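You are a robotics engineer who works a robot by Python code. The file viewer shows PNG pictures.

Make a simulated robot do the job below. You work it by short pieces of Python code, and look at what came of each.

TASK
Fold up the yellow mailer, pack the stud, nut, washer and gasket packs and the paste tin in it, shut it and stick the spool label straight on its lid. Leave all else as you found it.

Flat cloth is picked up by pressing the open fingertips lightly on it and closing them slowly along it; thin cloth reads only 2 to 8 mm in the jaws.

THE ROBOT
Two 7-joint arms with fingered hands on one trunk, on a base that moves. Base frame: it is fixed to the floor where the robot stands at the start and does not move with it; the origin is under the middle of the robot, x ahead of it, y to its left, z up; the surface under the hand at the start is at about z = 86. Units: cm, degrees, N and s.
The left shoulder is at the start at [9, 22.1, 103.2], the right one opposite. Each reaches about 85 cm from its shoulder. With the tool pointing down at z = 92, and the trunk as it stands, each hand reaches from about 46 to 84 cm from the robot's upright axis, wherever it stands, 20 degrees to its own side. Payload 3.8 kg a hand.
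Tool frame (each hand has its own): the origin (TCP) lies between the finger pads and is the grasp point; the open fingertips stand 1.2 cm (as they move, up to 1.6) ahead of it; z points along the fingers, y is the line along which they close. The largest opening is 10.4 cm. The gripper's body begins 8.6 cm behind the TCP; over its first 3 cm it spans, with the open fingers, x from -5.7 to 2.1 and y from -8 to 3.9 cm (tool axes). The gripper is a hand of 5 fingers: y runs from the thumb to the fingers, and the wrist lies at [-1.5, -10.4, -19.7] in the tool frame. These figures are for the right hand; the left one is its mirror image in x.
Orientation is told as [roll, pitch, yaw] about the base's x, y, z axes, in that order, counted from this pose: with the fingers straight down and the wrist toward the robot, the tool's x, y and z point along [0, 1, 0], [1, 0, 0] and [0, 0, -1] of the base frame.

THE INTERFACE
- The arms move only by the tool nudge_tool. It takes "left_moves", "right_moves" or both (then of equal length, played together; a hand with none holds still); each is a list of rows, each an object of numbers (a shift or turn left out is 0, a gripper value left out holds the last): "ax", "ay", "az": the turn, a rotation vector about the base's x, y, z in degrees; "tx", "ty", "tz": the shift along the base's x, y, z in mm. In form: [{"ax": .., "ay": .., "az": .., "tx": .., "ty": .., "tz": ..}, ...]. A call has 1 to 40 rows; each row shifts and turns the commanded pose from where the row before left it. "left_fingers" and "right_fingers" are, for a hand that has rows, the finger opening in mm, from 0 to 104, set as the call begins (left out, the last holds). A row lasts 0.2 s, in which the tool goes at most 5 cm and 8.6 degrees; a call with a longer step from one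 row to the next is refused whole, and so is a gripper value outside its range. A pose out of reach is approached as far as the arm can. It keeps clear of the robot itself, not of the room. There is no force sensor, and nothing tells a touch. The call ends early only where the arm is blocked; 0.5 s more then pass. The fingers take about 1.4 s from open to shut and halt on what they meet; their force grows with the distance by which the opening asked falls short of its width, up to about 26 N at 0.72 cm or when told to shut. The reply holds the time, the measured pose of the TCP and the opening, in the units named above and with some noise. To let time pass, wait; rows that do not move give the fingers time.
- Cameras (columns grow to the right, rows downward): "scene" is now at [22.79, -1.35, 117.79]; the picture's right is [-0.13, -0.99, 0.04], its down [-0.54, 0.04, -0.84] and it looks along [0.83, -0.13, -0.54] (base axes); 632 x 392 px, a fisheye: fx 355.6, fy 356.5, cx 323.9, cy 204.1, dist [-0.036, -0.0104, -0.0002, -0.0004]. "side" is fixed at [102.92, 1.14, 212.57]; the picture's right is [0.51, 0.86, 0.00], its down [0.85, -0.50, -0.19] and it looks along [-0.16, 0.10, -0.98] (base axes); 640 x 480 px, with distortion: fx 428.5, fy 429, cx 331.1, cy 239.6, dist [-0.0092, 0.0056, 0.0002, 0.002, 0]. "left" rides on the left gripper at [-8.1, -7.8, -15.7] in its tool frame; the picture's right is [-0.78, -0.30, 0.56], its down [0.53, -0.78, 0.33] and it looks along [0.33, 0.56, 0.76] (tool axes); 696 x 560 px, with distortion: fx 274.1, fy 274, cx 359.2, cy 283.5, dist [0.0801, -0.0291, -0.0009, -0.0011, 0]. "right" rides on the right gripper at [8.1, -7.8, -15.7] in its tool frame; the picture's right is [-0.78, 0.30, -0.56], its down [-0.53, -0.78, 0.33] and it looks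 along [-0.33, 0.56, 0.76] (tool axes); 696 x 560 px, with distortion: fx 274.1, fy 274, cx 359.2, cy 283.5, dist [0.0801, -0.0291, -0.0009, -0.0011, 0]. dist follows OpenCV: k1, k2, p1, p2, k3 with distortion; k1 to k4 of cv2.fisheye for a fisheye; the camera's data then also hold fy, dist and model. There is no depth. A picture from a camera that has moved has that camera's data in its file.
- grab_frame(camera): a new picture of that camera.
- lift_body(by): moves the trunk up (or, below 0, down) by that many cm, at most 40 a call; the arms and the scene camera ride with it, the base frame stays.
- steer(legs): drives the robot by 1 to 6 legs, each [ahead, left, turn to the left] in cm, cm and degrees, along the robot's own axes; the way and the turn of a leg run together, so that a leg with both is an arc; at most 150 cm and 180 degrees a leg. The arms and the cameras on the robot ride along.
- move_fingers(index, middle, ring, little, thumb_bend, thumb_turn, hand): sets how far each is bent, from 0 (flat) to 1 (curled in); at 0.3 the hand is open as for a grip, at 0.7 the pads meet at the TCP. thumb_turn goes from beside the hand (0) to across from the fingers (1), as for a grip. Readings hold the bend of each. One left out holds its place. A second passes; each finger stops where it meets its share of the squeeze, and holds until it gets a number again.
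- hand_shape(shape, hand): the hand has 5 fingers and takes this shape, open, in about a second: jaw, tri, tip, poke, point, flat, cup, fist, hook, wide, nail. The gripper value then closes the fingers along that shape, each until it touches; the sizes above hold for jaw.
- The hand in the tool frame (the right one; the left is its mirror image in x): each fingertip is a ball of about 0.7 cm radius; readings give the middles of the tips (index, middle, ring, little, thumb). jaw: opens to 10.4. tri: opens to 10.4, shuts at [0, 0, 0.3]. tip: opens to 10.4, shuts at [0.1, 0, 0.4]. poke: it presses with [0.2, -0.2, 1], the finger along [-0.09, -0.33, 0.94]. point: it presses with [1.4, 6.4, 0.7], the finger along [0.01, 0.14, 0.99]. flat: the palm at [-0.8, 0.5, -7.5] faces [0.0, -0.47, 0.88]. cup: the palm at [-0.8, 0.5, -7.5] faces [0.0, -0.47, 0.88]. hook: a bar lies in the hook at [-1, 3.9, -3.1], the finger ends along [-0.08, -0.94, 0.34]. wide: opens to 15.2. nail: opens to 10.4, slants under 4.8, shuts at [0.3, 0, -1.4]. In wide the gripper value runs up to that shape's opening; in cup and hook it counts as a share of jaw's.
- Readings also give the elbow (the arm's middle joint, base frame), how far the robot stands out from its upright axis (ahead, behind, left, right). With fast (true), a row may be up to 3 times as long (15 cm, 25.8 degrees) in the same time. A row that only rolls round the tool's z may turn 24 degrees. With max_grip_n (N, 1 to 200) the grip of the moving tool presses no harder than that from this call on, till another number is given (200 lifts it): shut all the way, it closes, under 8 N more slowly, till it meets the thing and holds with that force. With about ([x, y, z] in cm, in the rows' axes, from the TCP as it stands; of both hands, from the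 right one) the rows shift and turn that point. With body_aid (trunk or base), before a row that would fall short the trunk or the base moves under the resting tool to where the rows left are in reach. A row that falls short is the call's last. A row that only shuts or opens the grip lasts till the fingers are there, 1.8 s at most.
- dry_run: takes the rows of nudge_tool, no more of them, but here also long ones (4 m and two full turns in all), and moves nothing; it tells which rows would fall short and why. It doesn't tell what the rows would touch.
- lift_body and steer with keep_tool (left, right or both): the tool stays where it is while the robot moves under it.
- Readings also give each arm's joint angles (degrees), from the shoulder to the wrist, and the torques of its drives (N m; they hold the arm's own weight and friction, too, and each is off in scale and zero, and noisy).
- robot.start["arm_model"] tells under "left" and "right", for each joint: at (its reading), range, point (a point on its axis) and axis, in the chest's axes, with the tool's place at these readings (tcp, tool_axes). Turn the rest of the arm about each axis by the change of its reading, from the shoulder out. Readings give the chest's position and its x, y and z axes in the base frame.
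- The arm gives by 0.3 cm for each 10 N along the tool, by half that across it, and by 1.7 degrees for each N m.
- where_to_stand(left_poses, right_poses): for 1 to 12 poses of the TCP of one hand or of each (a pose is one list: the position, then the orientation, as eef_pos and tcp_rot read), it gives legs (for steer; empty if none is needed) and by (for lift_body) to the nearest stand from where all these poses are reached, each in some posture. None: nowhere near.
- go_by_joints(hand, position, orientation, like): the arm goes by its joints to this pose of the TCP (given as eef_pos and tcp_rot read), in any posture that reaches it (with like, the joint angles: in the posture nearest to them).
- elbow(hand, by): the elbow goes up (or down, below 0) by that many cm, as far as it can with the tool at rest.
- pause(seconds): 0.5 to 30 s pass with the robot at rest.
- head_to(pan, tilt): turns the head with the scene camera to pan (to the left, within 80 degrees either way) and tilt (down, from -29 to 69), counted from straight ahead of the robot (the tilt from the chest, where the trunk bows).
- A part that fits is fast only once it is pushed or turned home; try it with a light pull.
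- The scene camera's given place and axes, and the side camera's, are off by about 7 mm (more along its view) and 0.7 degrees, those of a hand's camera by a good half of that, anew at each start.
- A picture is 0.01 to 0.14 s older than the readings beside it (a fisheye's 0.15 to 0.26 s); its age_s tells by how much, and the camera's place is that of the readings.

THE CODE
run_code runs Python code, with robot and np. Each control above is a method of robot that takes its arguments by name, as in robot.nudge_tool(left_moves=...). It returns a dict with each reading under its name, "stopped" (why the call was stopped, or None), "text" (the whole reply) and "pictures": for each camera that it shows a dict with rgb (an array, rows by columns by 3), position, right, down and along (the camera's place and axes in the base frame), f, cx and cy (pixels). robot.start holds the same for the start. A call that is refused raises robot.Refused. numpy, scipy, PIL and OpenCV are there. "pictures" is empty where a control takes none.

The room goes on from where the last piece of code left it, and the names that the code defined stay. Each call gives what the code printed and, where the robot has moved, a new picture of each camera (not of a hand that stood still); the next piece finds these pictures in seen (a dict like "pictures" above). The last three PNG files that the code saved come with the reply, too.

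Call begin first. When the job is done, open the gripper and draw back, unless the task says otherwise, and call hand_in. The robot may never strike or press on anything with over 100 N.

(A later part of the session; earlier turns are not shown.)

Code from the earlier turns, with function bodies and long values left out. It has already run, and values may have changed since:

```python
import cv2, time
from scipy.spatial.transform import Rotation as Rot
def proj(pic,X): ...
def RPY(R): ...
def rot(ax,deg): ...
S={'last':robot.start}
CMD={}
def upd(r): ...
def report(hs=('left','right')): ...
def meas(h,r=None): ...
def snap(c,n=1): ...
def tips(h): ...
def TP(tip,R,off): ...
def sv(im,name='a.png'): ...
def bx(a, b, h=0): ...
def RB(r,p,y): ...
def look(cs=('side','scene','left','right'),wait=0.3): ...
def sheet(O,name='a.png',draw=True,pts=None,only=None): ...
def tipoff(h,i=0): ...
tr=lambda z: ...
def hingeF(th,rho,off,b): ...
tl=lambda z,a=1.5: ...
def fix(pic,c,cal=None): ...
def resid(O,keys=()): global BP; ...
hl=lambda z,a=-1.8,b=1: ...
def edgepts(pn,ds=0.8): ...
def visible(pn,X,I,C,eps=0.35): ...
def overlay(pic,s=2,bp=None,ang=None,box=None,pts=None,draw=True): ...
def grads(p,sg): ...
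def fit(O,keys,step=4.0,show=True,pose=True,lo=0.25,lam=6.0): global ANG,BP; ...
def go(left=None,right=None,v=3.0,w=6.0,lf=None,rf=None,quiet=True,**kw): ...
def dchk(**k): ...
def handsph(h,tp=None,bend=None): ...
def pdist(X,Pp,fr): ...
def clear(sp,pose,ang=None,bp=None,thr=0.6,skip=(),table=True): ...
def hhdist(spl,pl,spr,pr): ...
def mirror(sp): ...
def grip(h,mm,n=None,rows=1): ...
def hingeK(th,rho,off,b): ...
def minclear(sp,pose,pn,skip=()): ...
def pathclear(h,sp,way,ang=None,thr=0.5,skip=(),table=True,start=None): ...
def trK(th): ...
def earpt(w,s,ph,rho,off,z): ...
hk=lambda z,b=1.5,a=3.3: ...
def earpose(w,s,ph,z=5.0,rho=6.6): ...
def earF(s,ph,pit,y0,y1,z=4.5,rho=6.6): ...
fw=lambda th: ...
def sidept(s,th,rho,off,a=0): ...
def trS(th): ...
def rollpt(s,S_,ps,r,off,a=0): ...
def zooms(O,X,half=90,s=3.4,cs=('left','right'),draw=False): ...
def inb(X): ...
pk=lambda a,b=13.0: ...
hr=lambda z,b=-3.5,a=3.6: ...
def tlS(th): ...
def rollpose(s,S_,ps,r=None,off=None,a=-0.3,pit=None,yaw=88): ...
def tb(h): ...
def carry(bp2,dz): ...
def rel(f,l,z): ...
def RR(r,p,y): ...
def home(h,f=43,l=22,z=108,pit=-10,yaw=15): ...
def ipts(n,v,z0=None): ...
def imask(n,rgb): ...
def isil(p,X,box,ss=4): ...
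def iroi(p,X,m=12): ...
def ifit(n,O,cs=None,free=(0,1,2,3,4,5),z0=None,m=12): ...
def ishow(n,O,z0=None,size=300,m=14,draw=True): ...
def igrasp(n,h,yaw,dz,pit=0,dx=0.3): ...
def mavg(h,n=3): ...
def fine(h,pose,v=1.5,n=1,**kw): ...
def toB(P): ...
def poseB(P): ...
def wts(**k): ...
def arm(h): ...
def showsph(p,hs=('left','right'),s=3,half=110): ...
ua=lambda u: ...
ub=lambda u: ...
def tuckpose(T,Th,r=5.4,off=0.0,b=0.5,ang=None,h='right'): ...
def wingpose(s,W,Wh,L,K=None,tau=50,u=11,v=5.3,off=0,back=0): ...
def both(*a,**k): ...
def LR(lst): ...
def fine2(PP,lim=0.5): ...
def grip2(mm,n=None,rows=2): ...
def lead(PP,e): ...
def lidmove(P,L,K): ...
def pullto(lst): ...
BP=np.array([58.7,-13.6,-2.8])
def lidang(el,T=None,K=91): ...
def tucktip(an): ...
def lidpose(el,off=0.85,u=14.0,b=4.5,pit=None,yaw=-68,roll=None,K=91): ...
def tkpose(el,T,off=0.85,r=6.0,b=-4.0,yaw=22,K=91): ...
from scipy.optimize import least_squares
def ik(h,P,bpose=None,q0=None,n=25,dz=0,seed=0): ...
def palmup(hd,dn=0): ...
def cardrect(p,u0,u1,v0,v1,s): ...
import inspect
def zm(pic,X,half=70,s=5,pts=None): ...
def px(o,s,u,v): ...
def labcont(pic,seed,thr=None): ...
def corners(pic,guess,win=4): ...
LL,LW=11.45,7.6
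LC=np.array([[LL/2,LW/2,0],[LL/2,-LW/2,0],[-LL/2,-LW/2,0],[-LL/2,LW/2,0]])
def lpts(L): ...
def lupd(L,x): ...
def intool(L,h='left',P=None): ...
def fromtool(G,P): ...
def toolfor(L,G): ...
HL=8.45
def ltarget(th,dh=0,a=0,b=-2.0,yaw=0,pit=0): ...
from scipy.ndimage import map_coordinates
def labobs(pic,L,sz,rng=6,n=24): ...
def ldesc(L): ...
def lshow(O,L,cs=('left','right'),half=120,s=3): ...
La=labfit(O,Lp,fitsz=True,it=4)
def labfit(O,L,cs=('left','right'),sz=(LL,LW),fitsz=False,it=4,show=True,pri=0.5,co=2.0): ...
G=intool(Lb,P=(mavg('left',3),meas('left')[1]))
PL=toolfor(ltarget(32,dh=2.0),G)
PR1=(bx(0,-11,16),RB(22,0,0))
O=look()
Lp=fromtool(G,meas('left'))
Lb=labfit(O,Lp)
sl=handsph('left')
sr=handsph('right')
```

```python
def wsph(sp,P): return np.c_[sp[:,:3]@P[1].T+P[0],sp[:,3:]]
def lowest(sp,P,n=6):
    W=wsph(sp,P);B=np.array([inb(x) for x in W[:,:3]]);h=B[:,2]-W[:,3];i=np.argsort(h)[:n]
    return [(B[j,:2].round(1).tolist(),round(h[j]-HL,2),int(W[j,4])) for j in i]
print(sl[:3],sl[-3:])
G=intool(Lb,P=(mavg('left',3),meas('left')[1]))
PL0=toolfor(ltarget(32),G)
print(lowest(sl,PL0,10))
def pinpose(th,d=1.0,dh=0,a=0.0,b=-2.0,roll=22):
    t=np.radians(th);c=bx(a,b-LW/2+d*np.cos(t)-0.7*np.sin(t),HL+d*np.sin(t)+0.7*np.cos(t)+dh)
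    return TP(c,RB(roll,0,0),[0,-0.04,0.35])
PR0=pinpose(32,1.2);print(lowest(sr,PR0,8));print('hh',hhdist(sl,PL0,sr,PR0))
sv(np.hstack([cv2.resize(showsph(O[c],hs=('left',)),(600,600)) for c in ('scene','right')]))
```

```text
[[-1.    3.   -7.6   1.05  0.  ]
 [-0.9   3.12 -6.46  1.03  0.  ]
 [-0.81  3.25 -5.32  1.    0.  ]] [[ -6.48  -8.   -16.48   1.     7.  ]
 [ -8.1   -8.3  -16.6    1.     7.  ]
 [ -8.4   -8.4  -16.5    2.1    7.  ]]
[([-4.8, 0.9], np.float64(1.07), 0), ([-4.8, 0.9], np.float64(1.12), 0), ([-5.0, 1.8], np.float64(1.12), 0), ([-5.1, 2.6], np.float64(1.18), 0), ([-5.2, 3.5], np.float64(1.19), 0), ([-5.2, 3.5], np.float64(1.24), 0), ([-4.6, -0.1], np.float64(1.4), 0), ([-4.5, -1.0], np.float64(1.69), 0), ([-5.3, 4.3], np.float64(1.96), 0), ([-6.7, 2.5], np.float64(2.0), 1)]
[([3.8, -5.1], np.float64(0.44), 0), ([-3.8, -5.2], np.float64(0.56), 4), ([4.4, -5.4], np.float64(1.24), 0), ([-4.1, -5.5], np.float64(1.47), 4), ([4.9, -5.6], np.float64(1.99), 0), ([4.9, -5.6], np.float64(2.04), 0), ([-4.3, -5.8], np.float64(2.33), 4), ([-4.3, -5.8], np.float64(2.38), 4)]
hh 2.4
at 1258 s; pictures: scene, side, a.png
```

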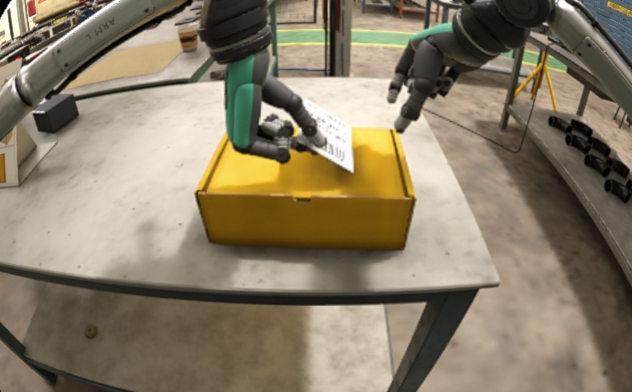

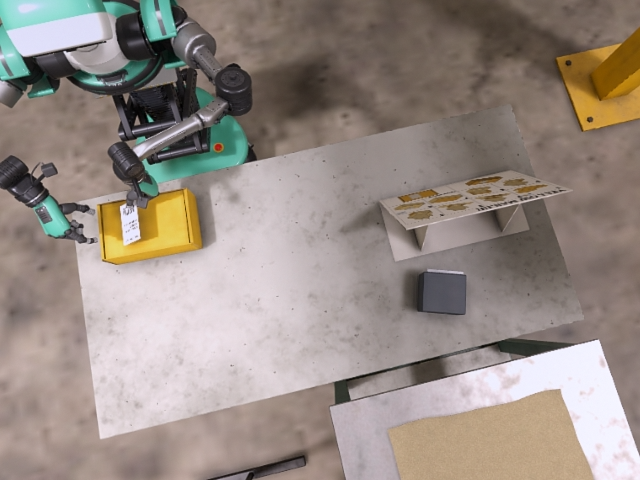

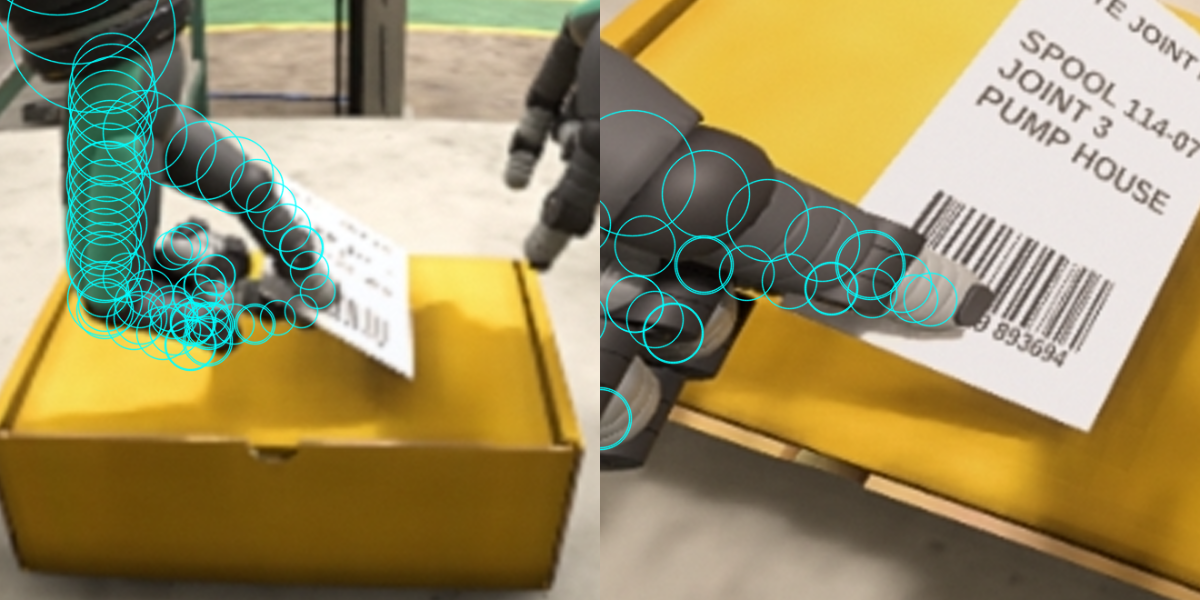

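```python
def lmeas(cs=('left','right'),show=True):
    global G,O,Lb
    O=look(cs);P=(mavg('left',2),meas('left')[1])
    Lb=labfit(O,fromtool(G,P),cs=cs,show=show);ldesc(Lb);G=intool(Lb,P=P);return Lb
def lmove(Lt,v=0.5):
    # move commanded tool pose by the rigid motion that takes the measured label to Lt
    D=Lt[1]@Lb[1].T;p,R=CMD['left']
    go(left=(Lt[0]+D@(p-Lb[0]),D@R),v=v,w=1.0)
lmove(ltarget(31,dh=0.7));lmeas()
lmove(ltarget(31,dh=0.25),v=0.25);lmeas()
sv(lshow(O,Lb))
```

```text
{'left': [24, 24, 2, 20], 'right': [20, 24, 20, 20]} rms 0.11 size [11.45  7.6 ] off [[-0.03, 0.02, -0.04], [0.02, -0.02, 0.04]]
label yaw 0.02 pitch 0.13 tilt 31.24 centre [ 0.04 -2.62 11.11] {'BN': [5.77, 0.63, 13.07], 'BF': [5.77, -5.87, 9.13], 'FF': [-5.68, -5.87, 9.15], 'FN': [-5.68, 0.63, 13.1]}
{'left': [24, 24, 2, 20], 'right': [23, 24, 20, 20]} rms 0.12 size [11.45  7.6 ] off [[0.01, 0.04, -0.03], [-0.0, -0.03, 0.04]]
label yaw -0.00 pitch -0.49 tilt 30.50 centre [ 0.05 -2.49 10.73] {'BN': [5.76, 0.79, 12.71], 'BF': [5.79, -5.76, 8.85], 'FF': [-5.66, -5.76, 8.75], 'FN': [-5.69, 0.79, 12.61]}
at 1262 s; pictures: scene, left, side, a.png
```

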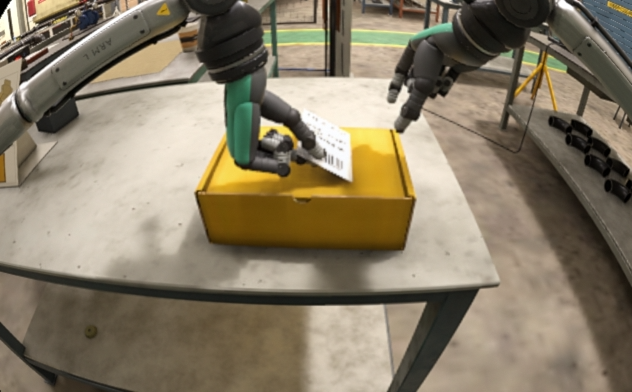

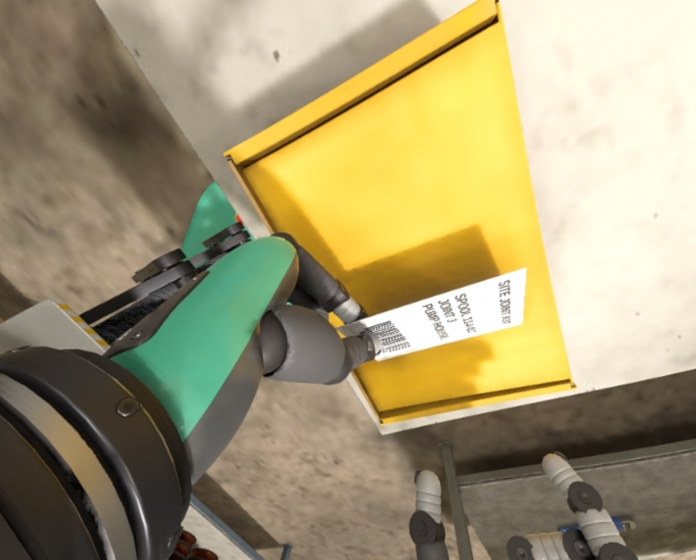

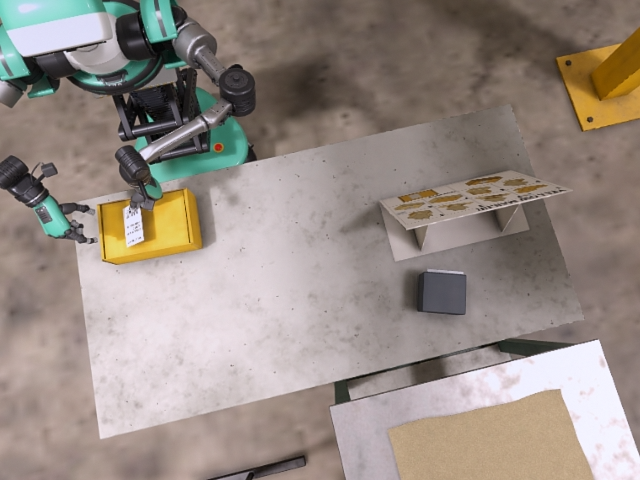

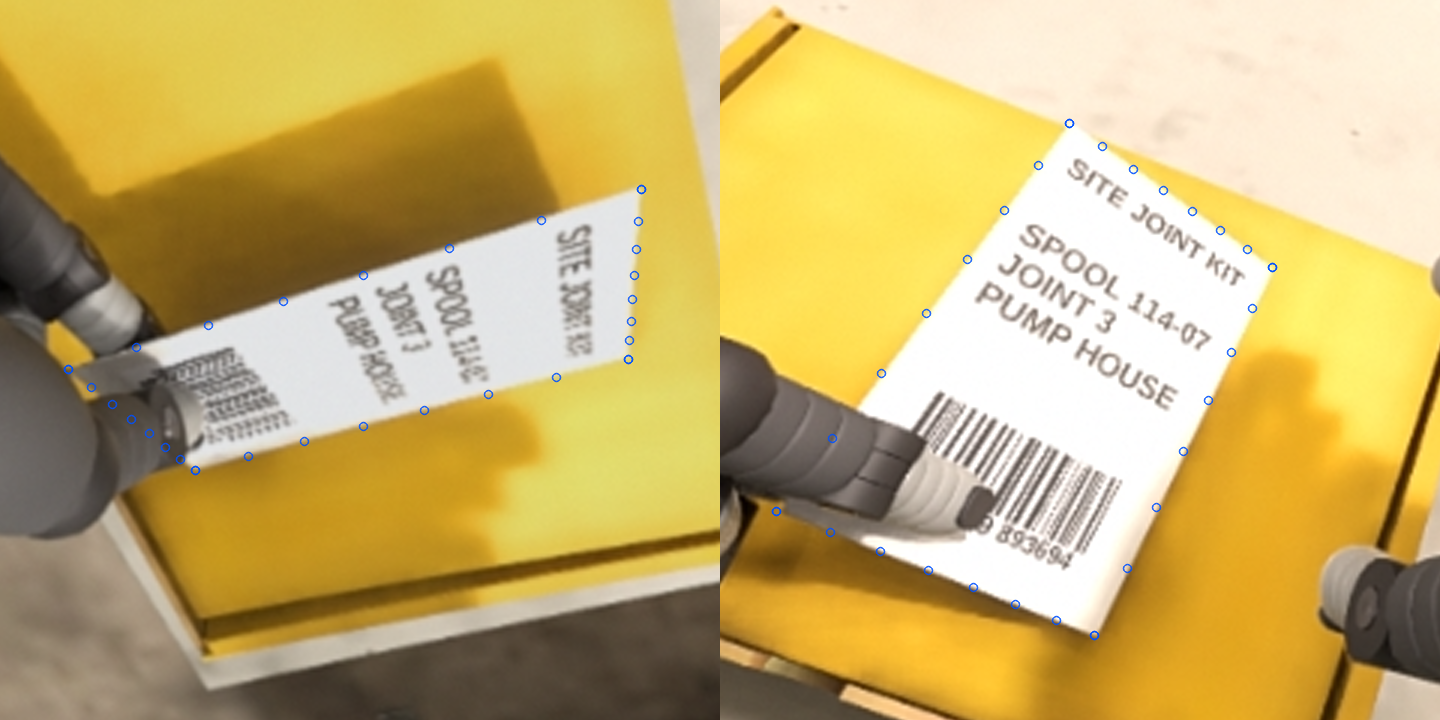

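```python
print(meas('left')[0],G[0])
go(left=(CMD['left'][0]+[0,0,-0.22],CMD['left'][1]),v=0.15);lmeas();print(meas('left')[0],G[0],S['last']['left_fingertips'][0],S['last']['left_fingertips'][4])
sv(lshow(O,Lb))
```

```text
[ 54.54 -14.71  97.63] [-4.11 -0.87  2.5 ]
{'left': [24, 24, 2, 20], 'right': [24, 24, 20, 20]} rms 0.13 size [11.45  7.6 ] off [[-0.03, 0.05, 0.04], [0.03, -0.06, -0.03]]
label yaw 0.06 pitch -1.80 tilt 29.96 centre [ 0.03 -2.48 10.63] {'BN': [5.68, 0.82, 12.71], 'BF': [5.81, -5.76, 8.92], 'FF': [-5.63, -5.77, 8.56], 'FN': [-5.76, 0.81, 12.35]}
[ 54.51 -14.59  97.37] [-4.08 -1.05  2.48] [-0.23, 0.46, 0.38] [-0.03, -0.71, 0.3]
at 1265 s; pictures: scene, side, a.png
```

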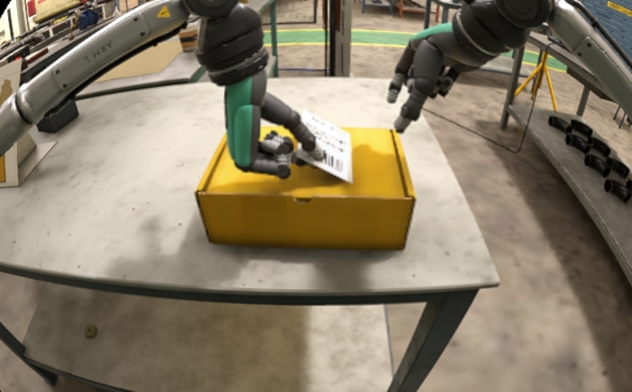

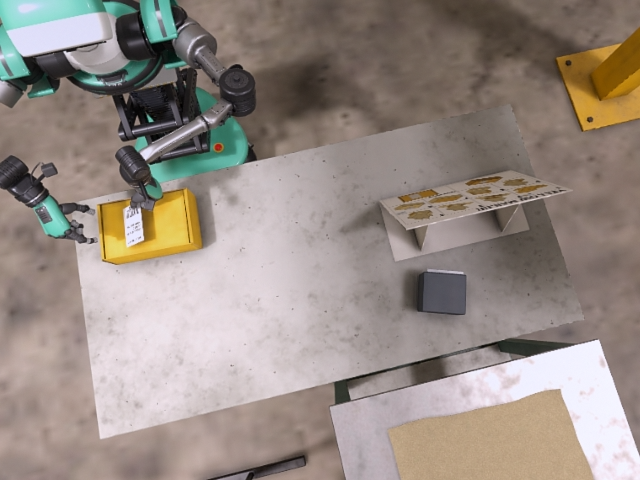

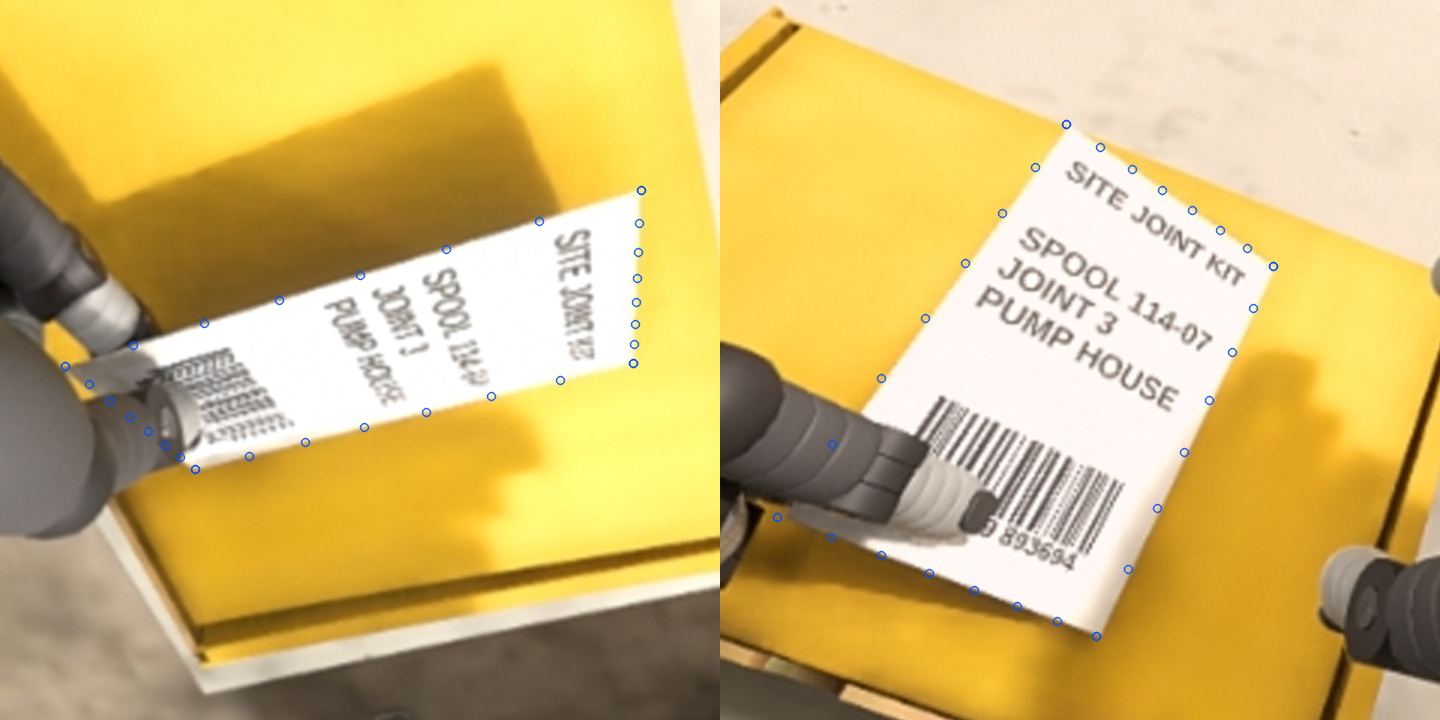

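```python
Lpin=Lb
RRp=RB(22,-3.2,0)
def pinL(L,dh,d=1.4):
    c=L[0]+L[1]@[0,-LW/2+d,0.7]+[0,0,dh]
    return TP(c,RRp,[0,-0.04,0.45])
print('hh',hhdist(handsph('left'),meas('left'),handsph('right'),pinL(Lpin,0)))
r=upd(robot.nudge_tool(right_moves=[{'tx':0}],max_grip_n=6))
dchk(right=[pinL(Lpin,3),pinL(Lpin,0)])
go(right=pinL(Lpin,3),v=1.5);dR=fine('right',pinL(Lpin,0.7),v=0.6)
lmeas();print(tb('right'))
sv(np.hstack([zm(O['left'],Lb[0],half=110,s=3.2,pts=np.array(tips('right'))[[0,4]]),zm(O['right'],Lb[0],half=110,s=3.2,pts=np.array(tips('right'))[[0,4]])]))
```

```text
hh 2.2
fine err [ 0.08  0.03 -0.02]
{'left': [24, 17, 0, 20], 'right': [14, 17, 8, 19]} rms 0.12 size [11.45  7.6 ] off [[-0.06, 0.1, -0.02], [0.05, -0.11, 0.03]]
label yaw -0.26 pitch -1.74 tilt 30.12 centre [ 0.02 -2.52 10.76] {'BN': [5.7, 0.74, 12.84], 'BF': [5.78, -5.83, 9.03], 'FF': [-5.66, -5.78, 8.68], 'FN': [-5.75, 0.79, 12.49]}
[[  3.96  -4.87  10.96]
 [ -0.43  -7.64  15.18]
 [ -0.8   -9.51  15.27]
 [ -0.88 -10.74  15.43]
 [ -3.72  -4.94  10.68]]
origin [324 217] scale 3.2
origin [213 221] scale 3.2
at 1272 s; pictures: scene, right, side, a.png
```

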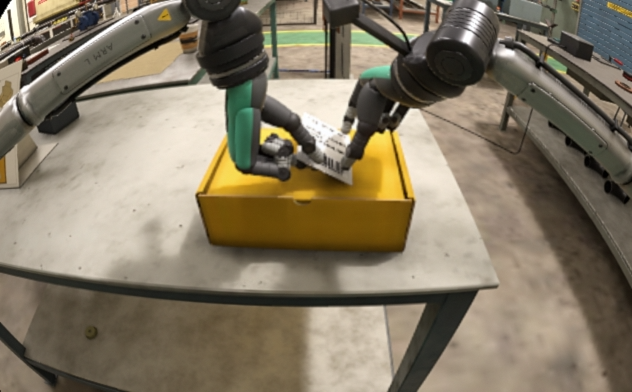

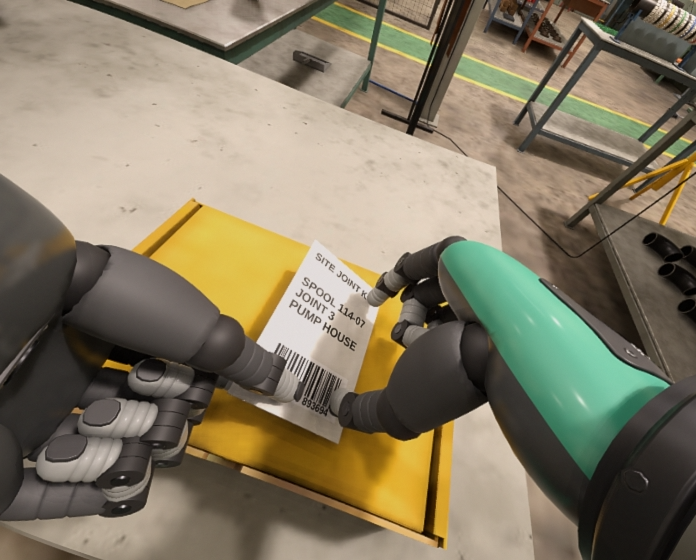

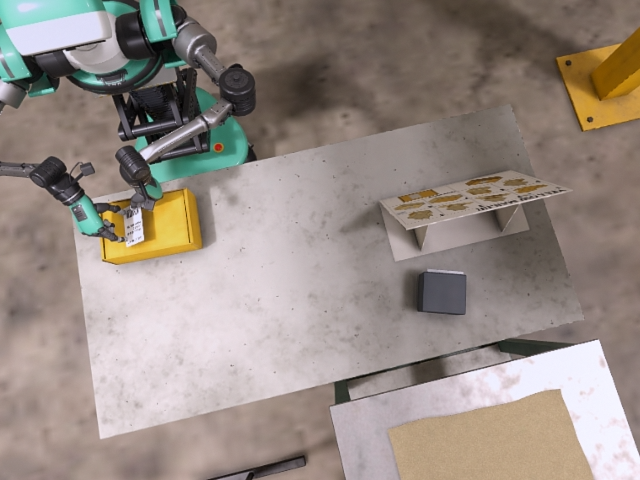

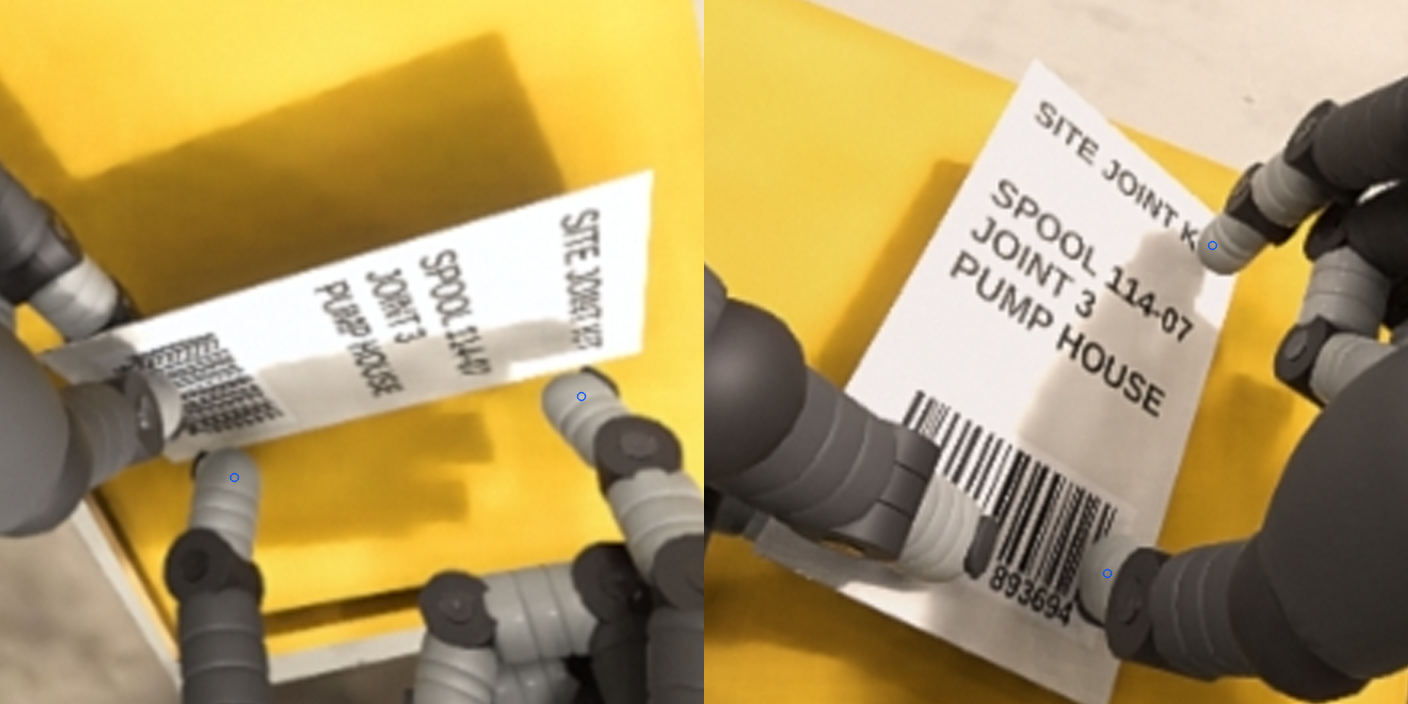

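```python
for dh in (0.2,-0.1,-0.4):
    P=pinL(Lpin,dh);go(right=(P[0]+dR,P[1]),v=0.2);upd(robot.pause(seconds=0.5))
    e=mavg('right',4)-P[0];r=S['last']
    print('dh',dh,'err',e.round(2),r['right_fingertips'][0],r['right_fingertips'][4],r['right_joint torques'],'| L',r['left_fingertips'][0],r['left_fingertips'][4])
lmeas()
sv(np.hstack([zm(O['left'],Lb[0],half=110,s=3.2,pts=np.array(tips('right'))[[0,4]]),zm(O['right'],Lb[0],half=110,s=3.2,pts=np.array(tips('right'))[[0,4]])]))
```

```text
dh 0.2 err [-0.14 -0.01 -0.1 ] [0.0, 3.8, 0.42] [0.01, -3.88, 0.27] [16.65, 0.17, 11.51, 0.8, -0.38, 0.73, -0.04] | L [-0.22, 0.51, 0.38] [0.02, -0.65, 0.4]
dh -0.1 err [ 0.04 -0.07  0.11] [0.0, 3.8, 0.42] [0.04, -3.95, 0.31] [15.52, 0.39, 10.48, 0.57, -0.34, 0.57, -0.11] | L [-0.11, 0.55, 0.43] [0.02, -0.65, 0.4]
dh -0.4 err [-0.07 -0.19  0.35] [0.0, 3.8, 0.42] [0.09, -3.89, 0.26] [13.46, -1.5, 7.5, 0.78, -0.1, 0.74, -0.01] | L [-0.17, 0.56, 0.35] [0.0, -0.62, 0.29]
{'left': [24, 16, 0, 20], 'right': [15, 16, 12, 19]} rms 0.12 size [11.45  7.6 ] off [[-0.08, 0.0, -0.04], [0.07, 0.01, 0.04]]
label yaw 0.21 pitch -1.85 tilt 30.68 centre [-0.04 -2.34 10.67] {'BN': [5.61, 0.95, 12.79], 'BF': [5.75, -5.59, 8.91], 'FF': [-5.69, -5.63, 8.54], 'FN': [-5.84, 0.9, 12.42]}
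origin [325 214] scale 3.2
origin [213 215] scale 3.2
at 1283 s; pictures: scene, right, side, a.png
```

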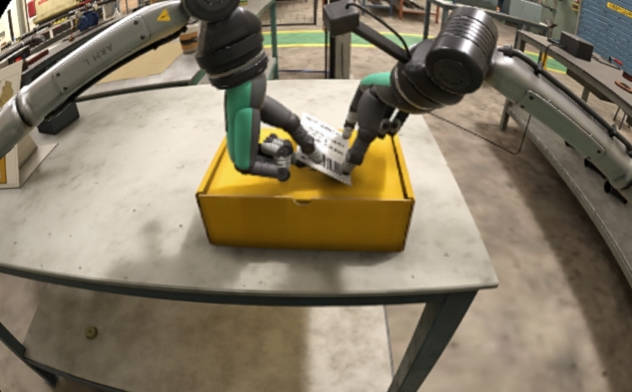

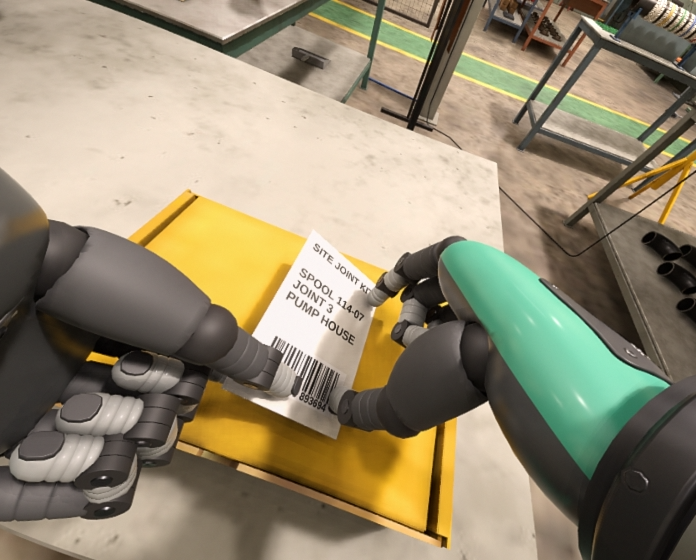

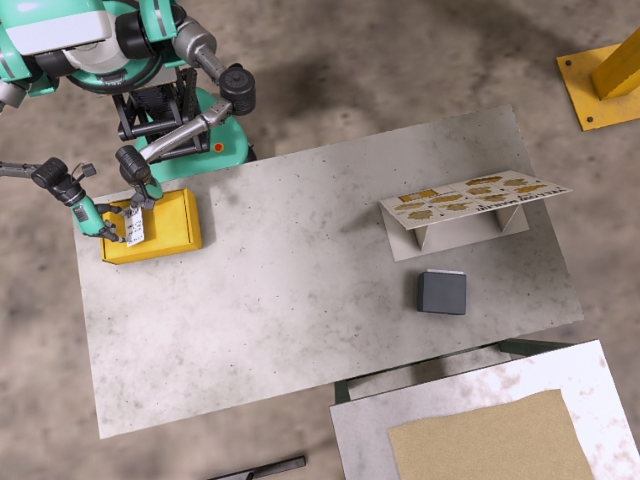

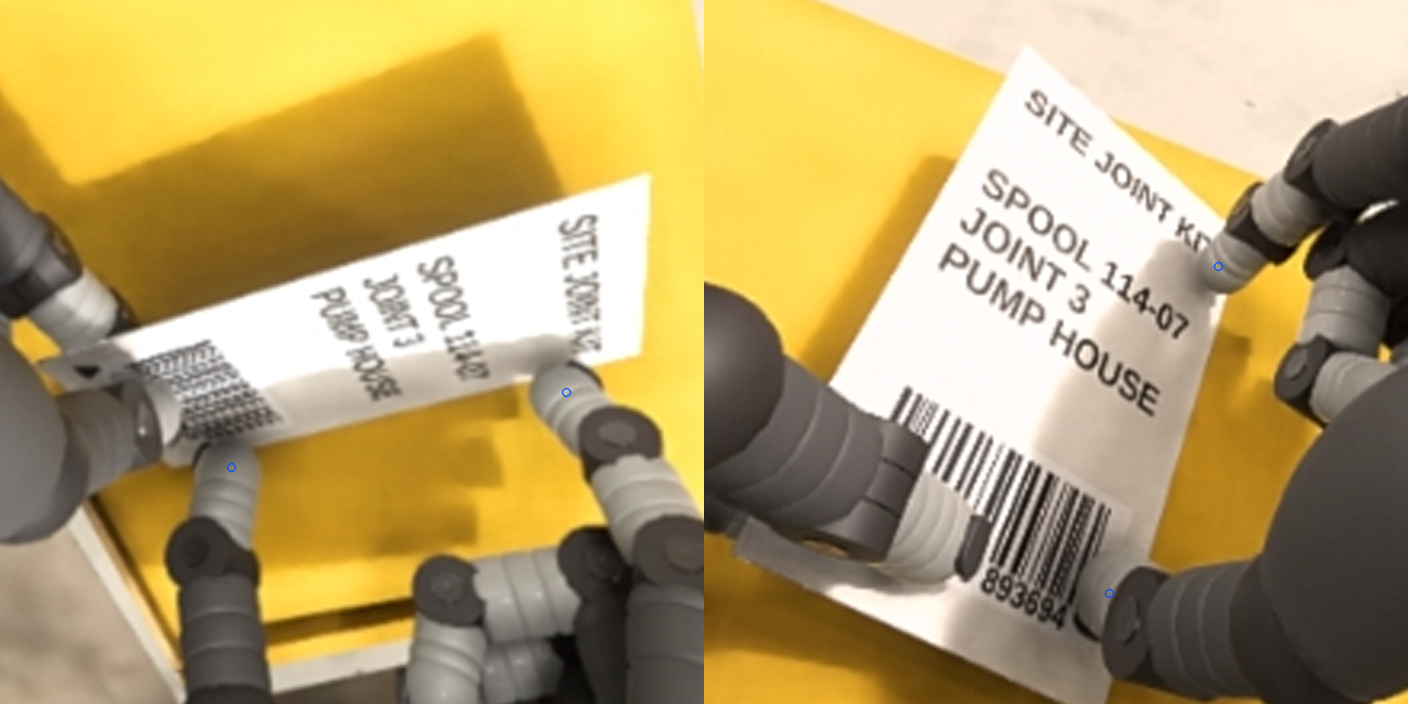

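```python
def tipl(h,L):
    p=mavg(h,3);R=meas(h)[1];T=np.array(S['last'][h+'_fingertips'])[[0,4]]@R.T+p
    return ((T-L[0])@L[1]).round(2)
print(tipl('right',Lb),tipl('left',Lb),RPY(meas('right')[1]))
O2={c:snap(c,3) for c in ('left','right','scene')}
T=np.array(tips('right'))
sv(np.vstack([np.hstack([zm(O2[c],T[i],half=30,s=7) for c in ('left','right','scene')]) for i in (0,4)]))
```

```text
[[ 3.8  -2.62  0.84]
 [-3.87 -2.52  0.88]] [[-4.32  1.3  -0.5 ]
 [-4.36  1.29  0.55]] [21.9 -3.1 -1.8]
origin [471 305] scale 7
origin [339 266] scale 7
origin [314 104] scale 7
origin [367 330] scale 7
origin [306 368] scale 7
origin [315 137] scale 7
at 1286 s; pictures: scene, side, a.png
```

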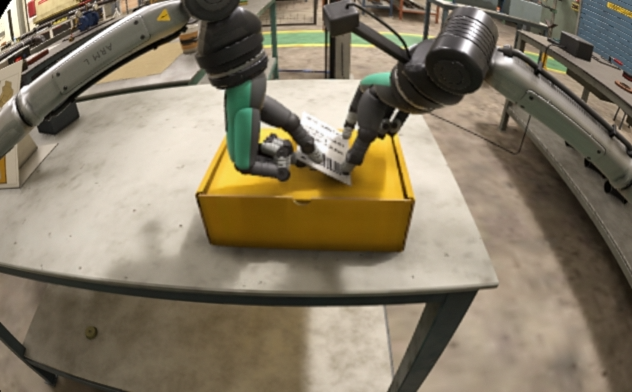

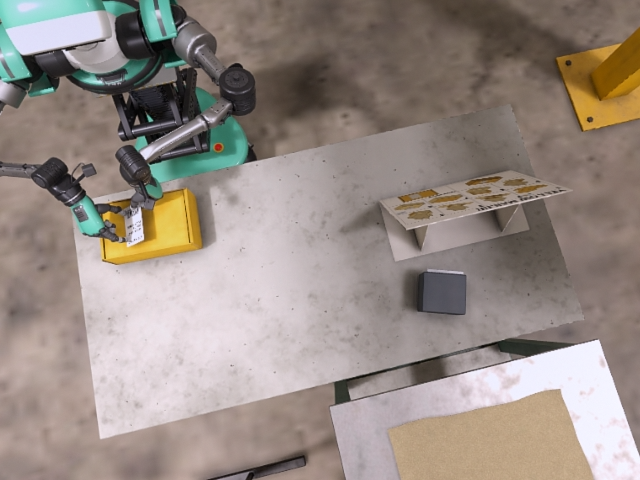

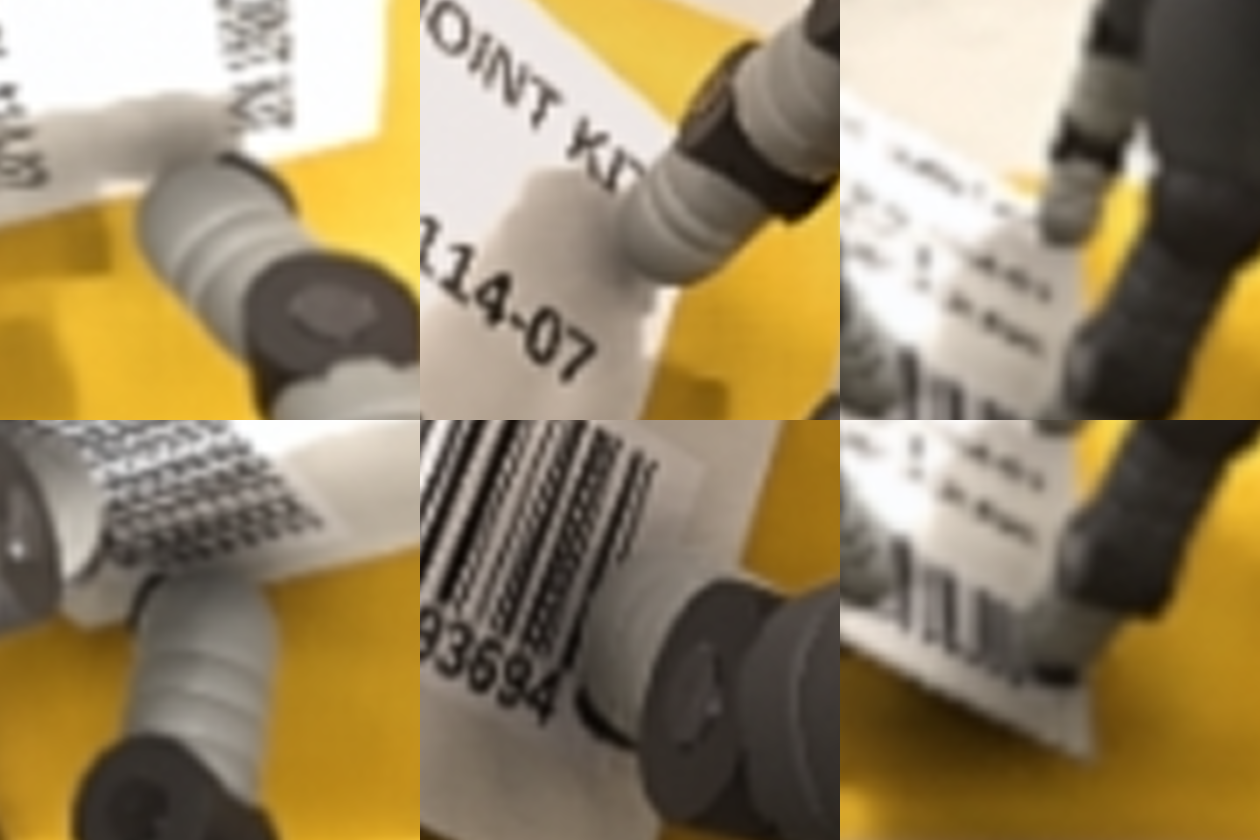

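```python
def rotabout(P,c,ax,deg,dp=(0,0,0)):
    D=rot(ax,deg);return (c+D@(P[0]-c)+np.array(dp,float),D@P[1])
Pr=rotabout(CMD['right'],np.array(tips('right'))[4],[0,1,0],1.4,(0,0,0.04))
go(right=Pr,v=0.15,w=0.5);upd(robot.pause(seconds=0.5))
lmeas();print(tipl('right',Lb),S['last']['right_joint torques'])
r=upd(robot.move_fingers(hand='left',thumb_bend=0.6));print(r['left_bend'],r['left_fingertips'])
lmeas();print(tipl('right',Lb),tipl('left',Lb),S['last']['right_joint torques'])
sv(lshow(O,Lb))
```

```text
{'left': [24, 15, 0, 20], 'right': [15, 15, 10, 19]} rms 0.13 size [11.45  7.6 ] off [[-0.06, 0.02, -0.03], [0.06, -0.02, 0.04]]
label yaw 0.36 pitch -1.91 tilt 30.98 centre [-0.07 -2.31 10.71] {'BN': [5.57, 0.99, 12.86], 'BF': [5.74, -5.53, 8.95], 'FF': [-5.7, -5.6, 8.57], 'FN': [-5.87, 0.91, 12.48]}
[[ 3.84 -2.67  0.81]
 [-4.05 -2.69  0.86]] [13.27, -0.62, 7.99, 1.38, 0.05, 0.59, -0.01]
[0.65, 1.0, 1.0, 1.0, 0.68, 1.0] [[-0.18, 0.64, 0.52], [0.89, -0.2, -5.89], [2.46, -0.46, -6.55], [3.67, -0.46, -7.14], [0.03, -2.03, 0.4]]
{'left': [24, 14, 18, 20], 'right': [17, 14, 16, 18]} rms 0.15 size [11.45  7.6 ] off [[-0.13, 0.01, -0.03], [0.14, 0.0, 0.03]]
label yaw 0.53 pitch -1.93 tilt 29.41 centre [ 0.02 -2.16 10.63] {'BN': [5.65, 1.2, 12.68], 'BF': [5.83, -5.42, 8.95], 'FF': [-5.61, -5.52, 8.57], 'FN': [-5.8, 1.1, 12.3]}
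[[ 3.73 -2.89  0.62]
 [-4.04 -2.58  0.66]] [[-4.42  1.04 -1.15]
 [-4.28  0.92  1.95]] [15.19, -0.16, 9.63, 0.9, -0.24, 0.68, -0.04]
at 1297 s; pictures: scene, right, left, side, a.png
```

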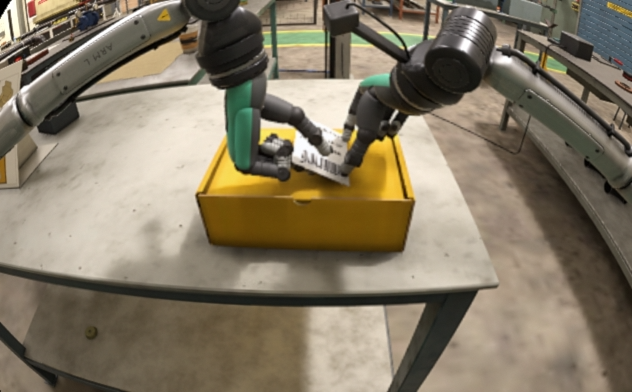

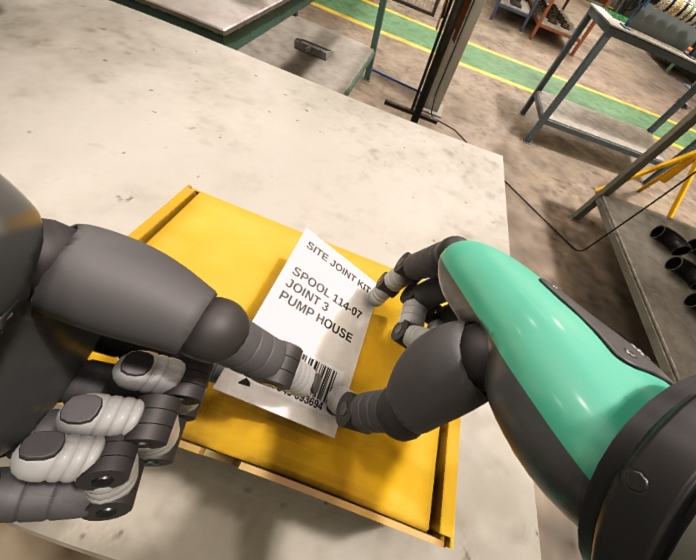

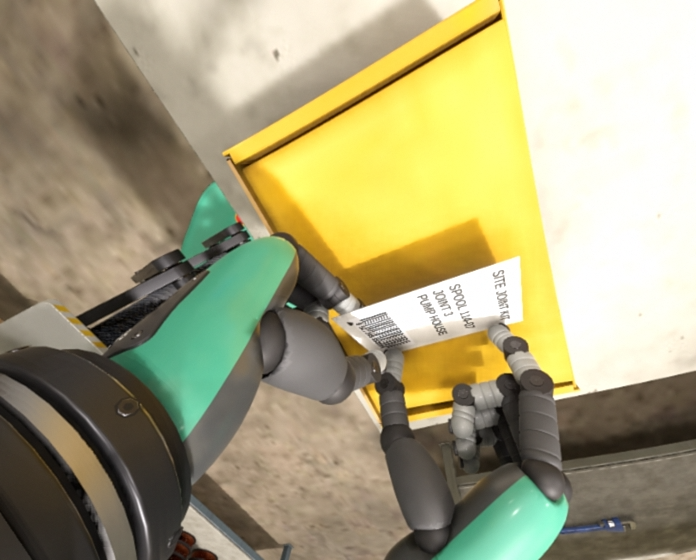

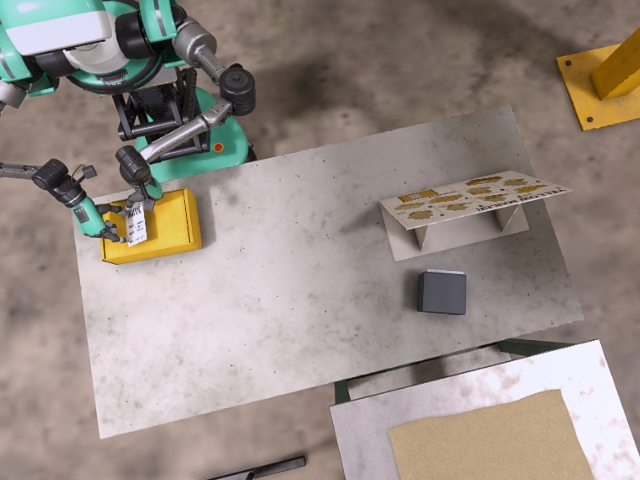

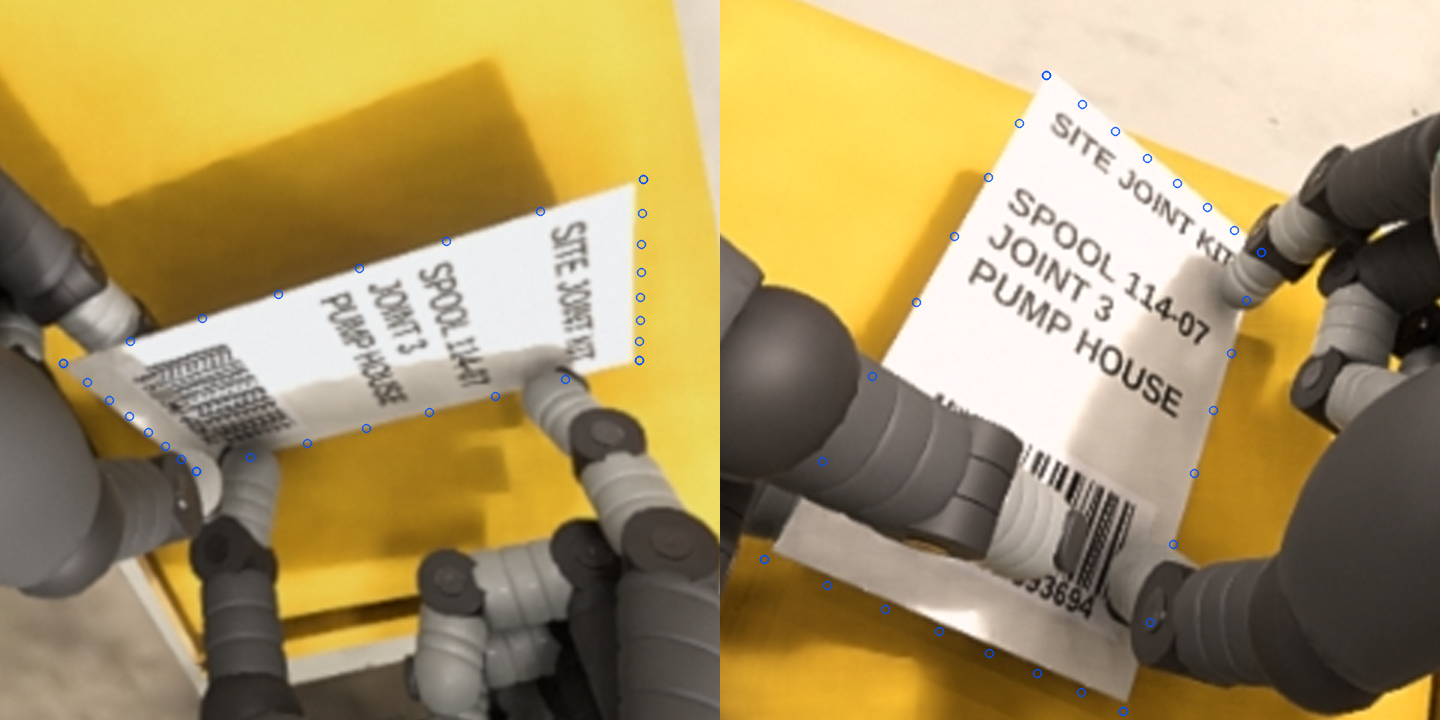

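```python
def lmeas2(cs=('left','right'),L=None):
    global O,Lb
    O=look(cs);Lb=labfit(O,Lb if L is None else L,cs=cs,it=5);ldesc(Lb)
    print('R tips',tipl('right',Lb).tolist(),'L tips',tipl('left',Lb).tolist(),S['last']['left_bend'],S['last']['right_joint torques'][:3],'Rerr',(meas('right')[0]-CMD['right'][0]).round(2));return Lb
lmeas2()
sv(lshow(O,Lb))
print(lowest(handsph('left'),meas('left')))
```

```text
{'left': [24, 15, 19, 20], 'right': [19, 12, 13, 17]} rms 0.11 size [11.45  7.6 ] off [[0.02, 0.04, -0.06], [-0.03, -0.03, 0.06]]
label yaw 0.86 pitch -1.95 tilt 27.35 centre [-0.22 -1.93 10.53] {'BN': [5.39, 1.53, 12.47], 'BF': [5.61, -5.22, 8.98], 'FF': [-5.83, -5.39, 8.59], 'FN': [-6.05, 1.36, 12.08]}
R tips [[3.92, -3.09, 0.79], [-3.54, -2.73, 0.82]] L tips [[-3.91, 1.04, -0.08], [-4.05, 0.69, 2.15]] [0.69, 1.0, 1.0, 1.0, 0.63, 1.0] [14.43, -0.46, 8.94] Rerr [0.01 0.02 0.11]
[([-4.5, 0.9], np.float64(0.97), 0), ([-4.7, 1.8], np.float64(1.0), 0), ([-5.0, 3.5], np.float64(1.0), 0), ([-4.5, 0.9], np.float64(1.02), 0), ([-4.9, 2.6], np.float64(1.02), 0), ([-5.0, 3.5], np.float64(1.05), 0)]
at 1301 s; pictures: scene, left, side, a.png
```

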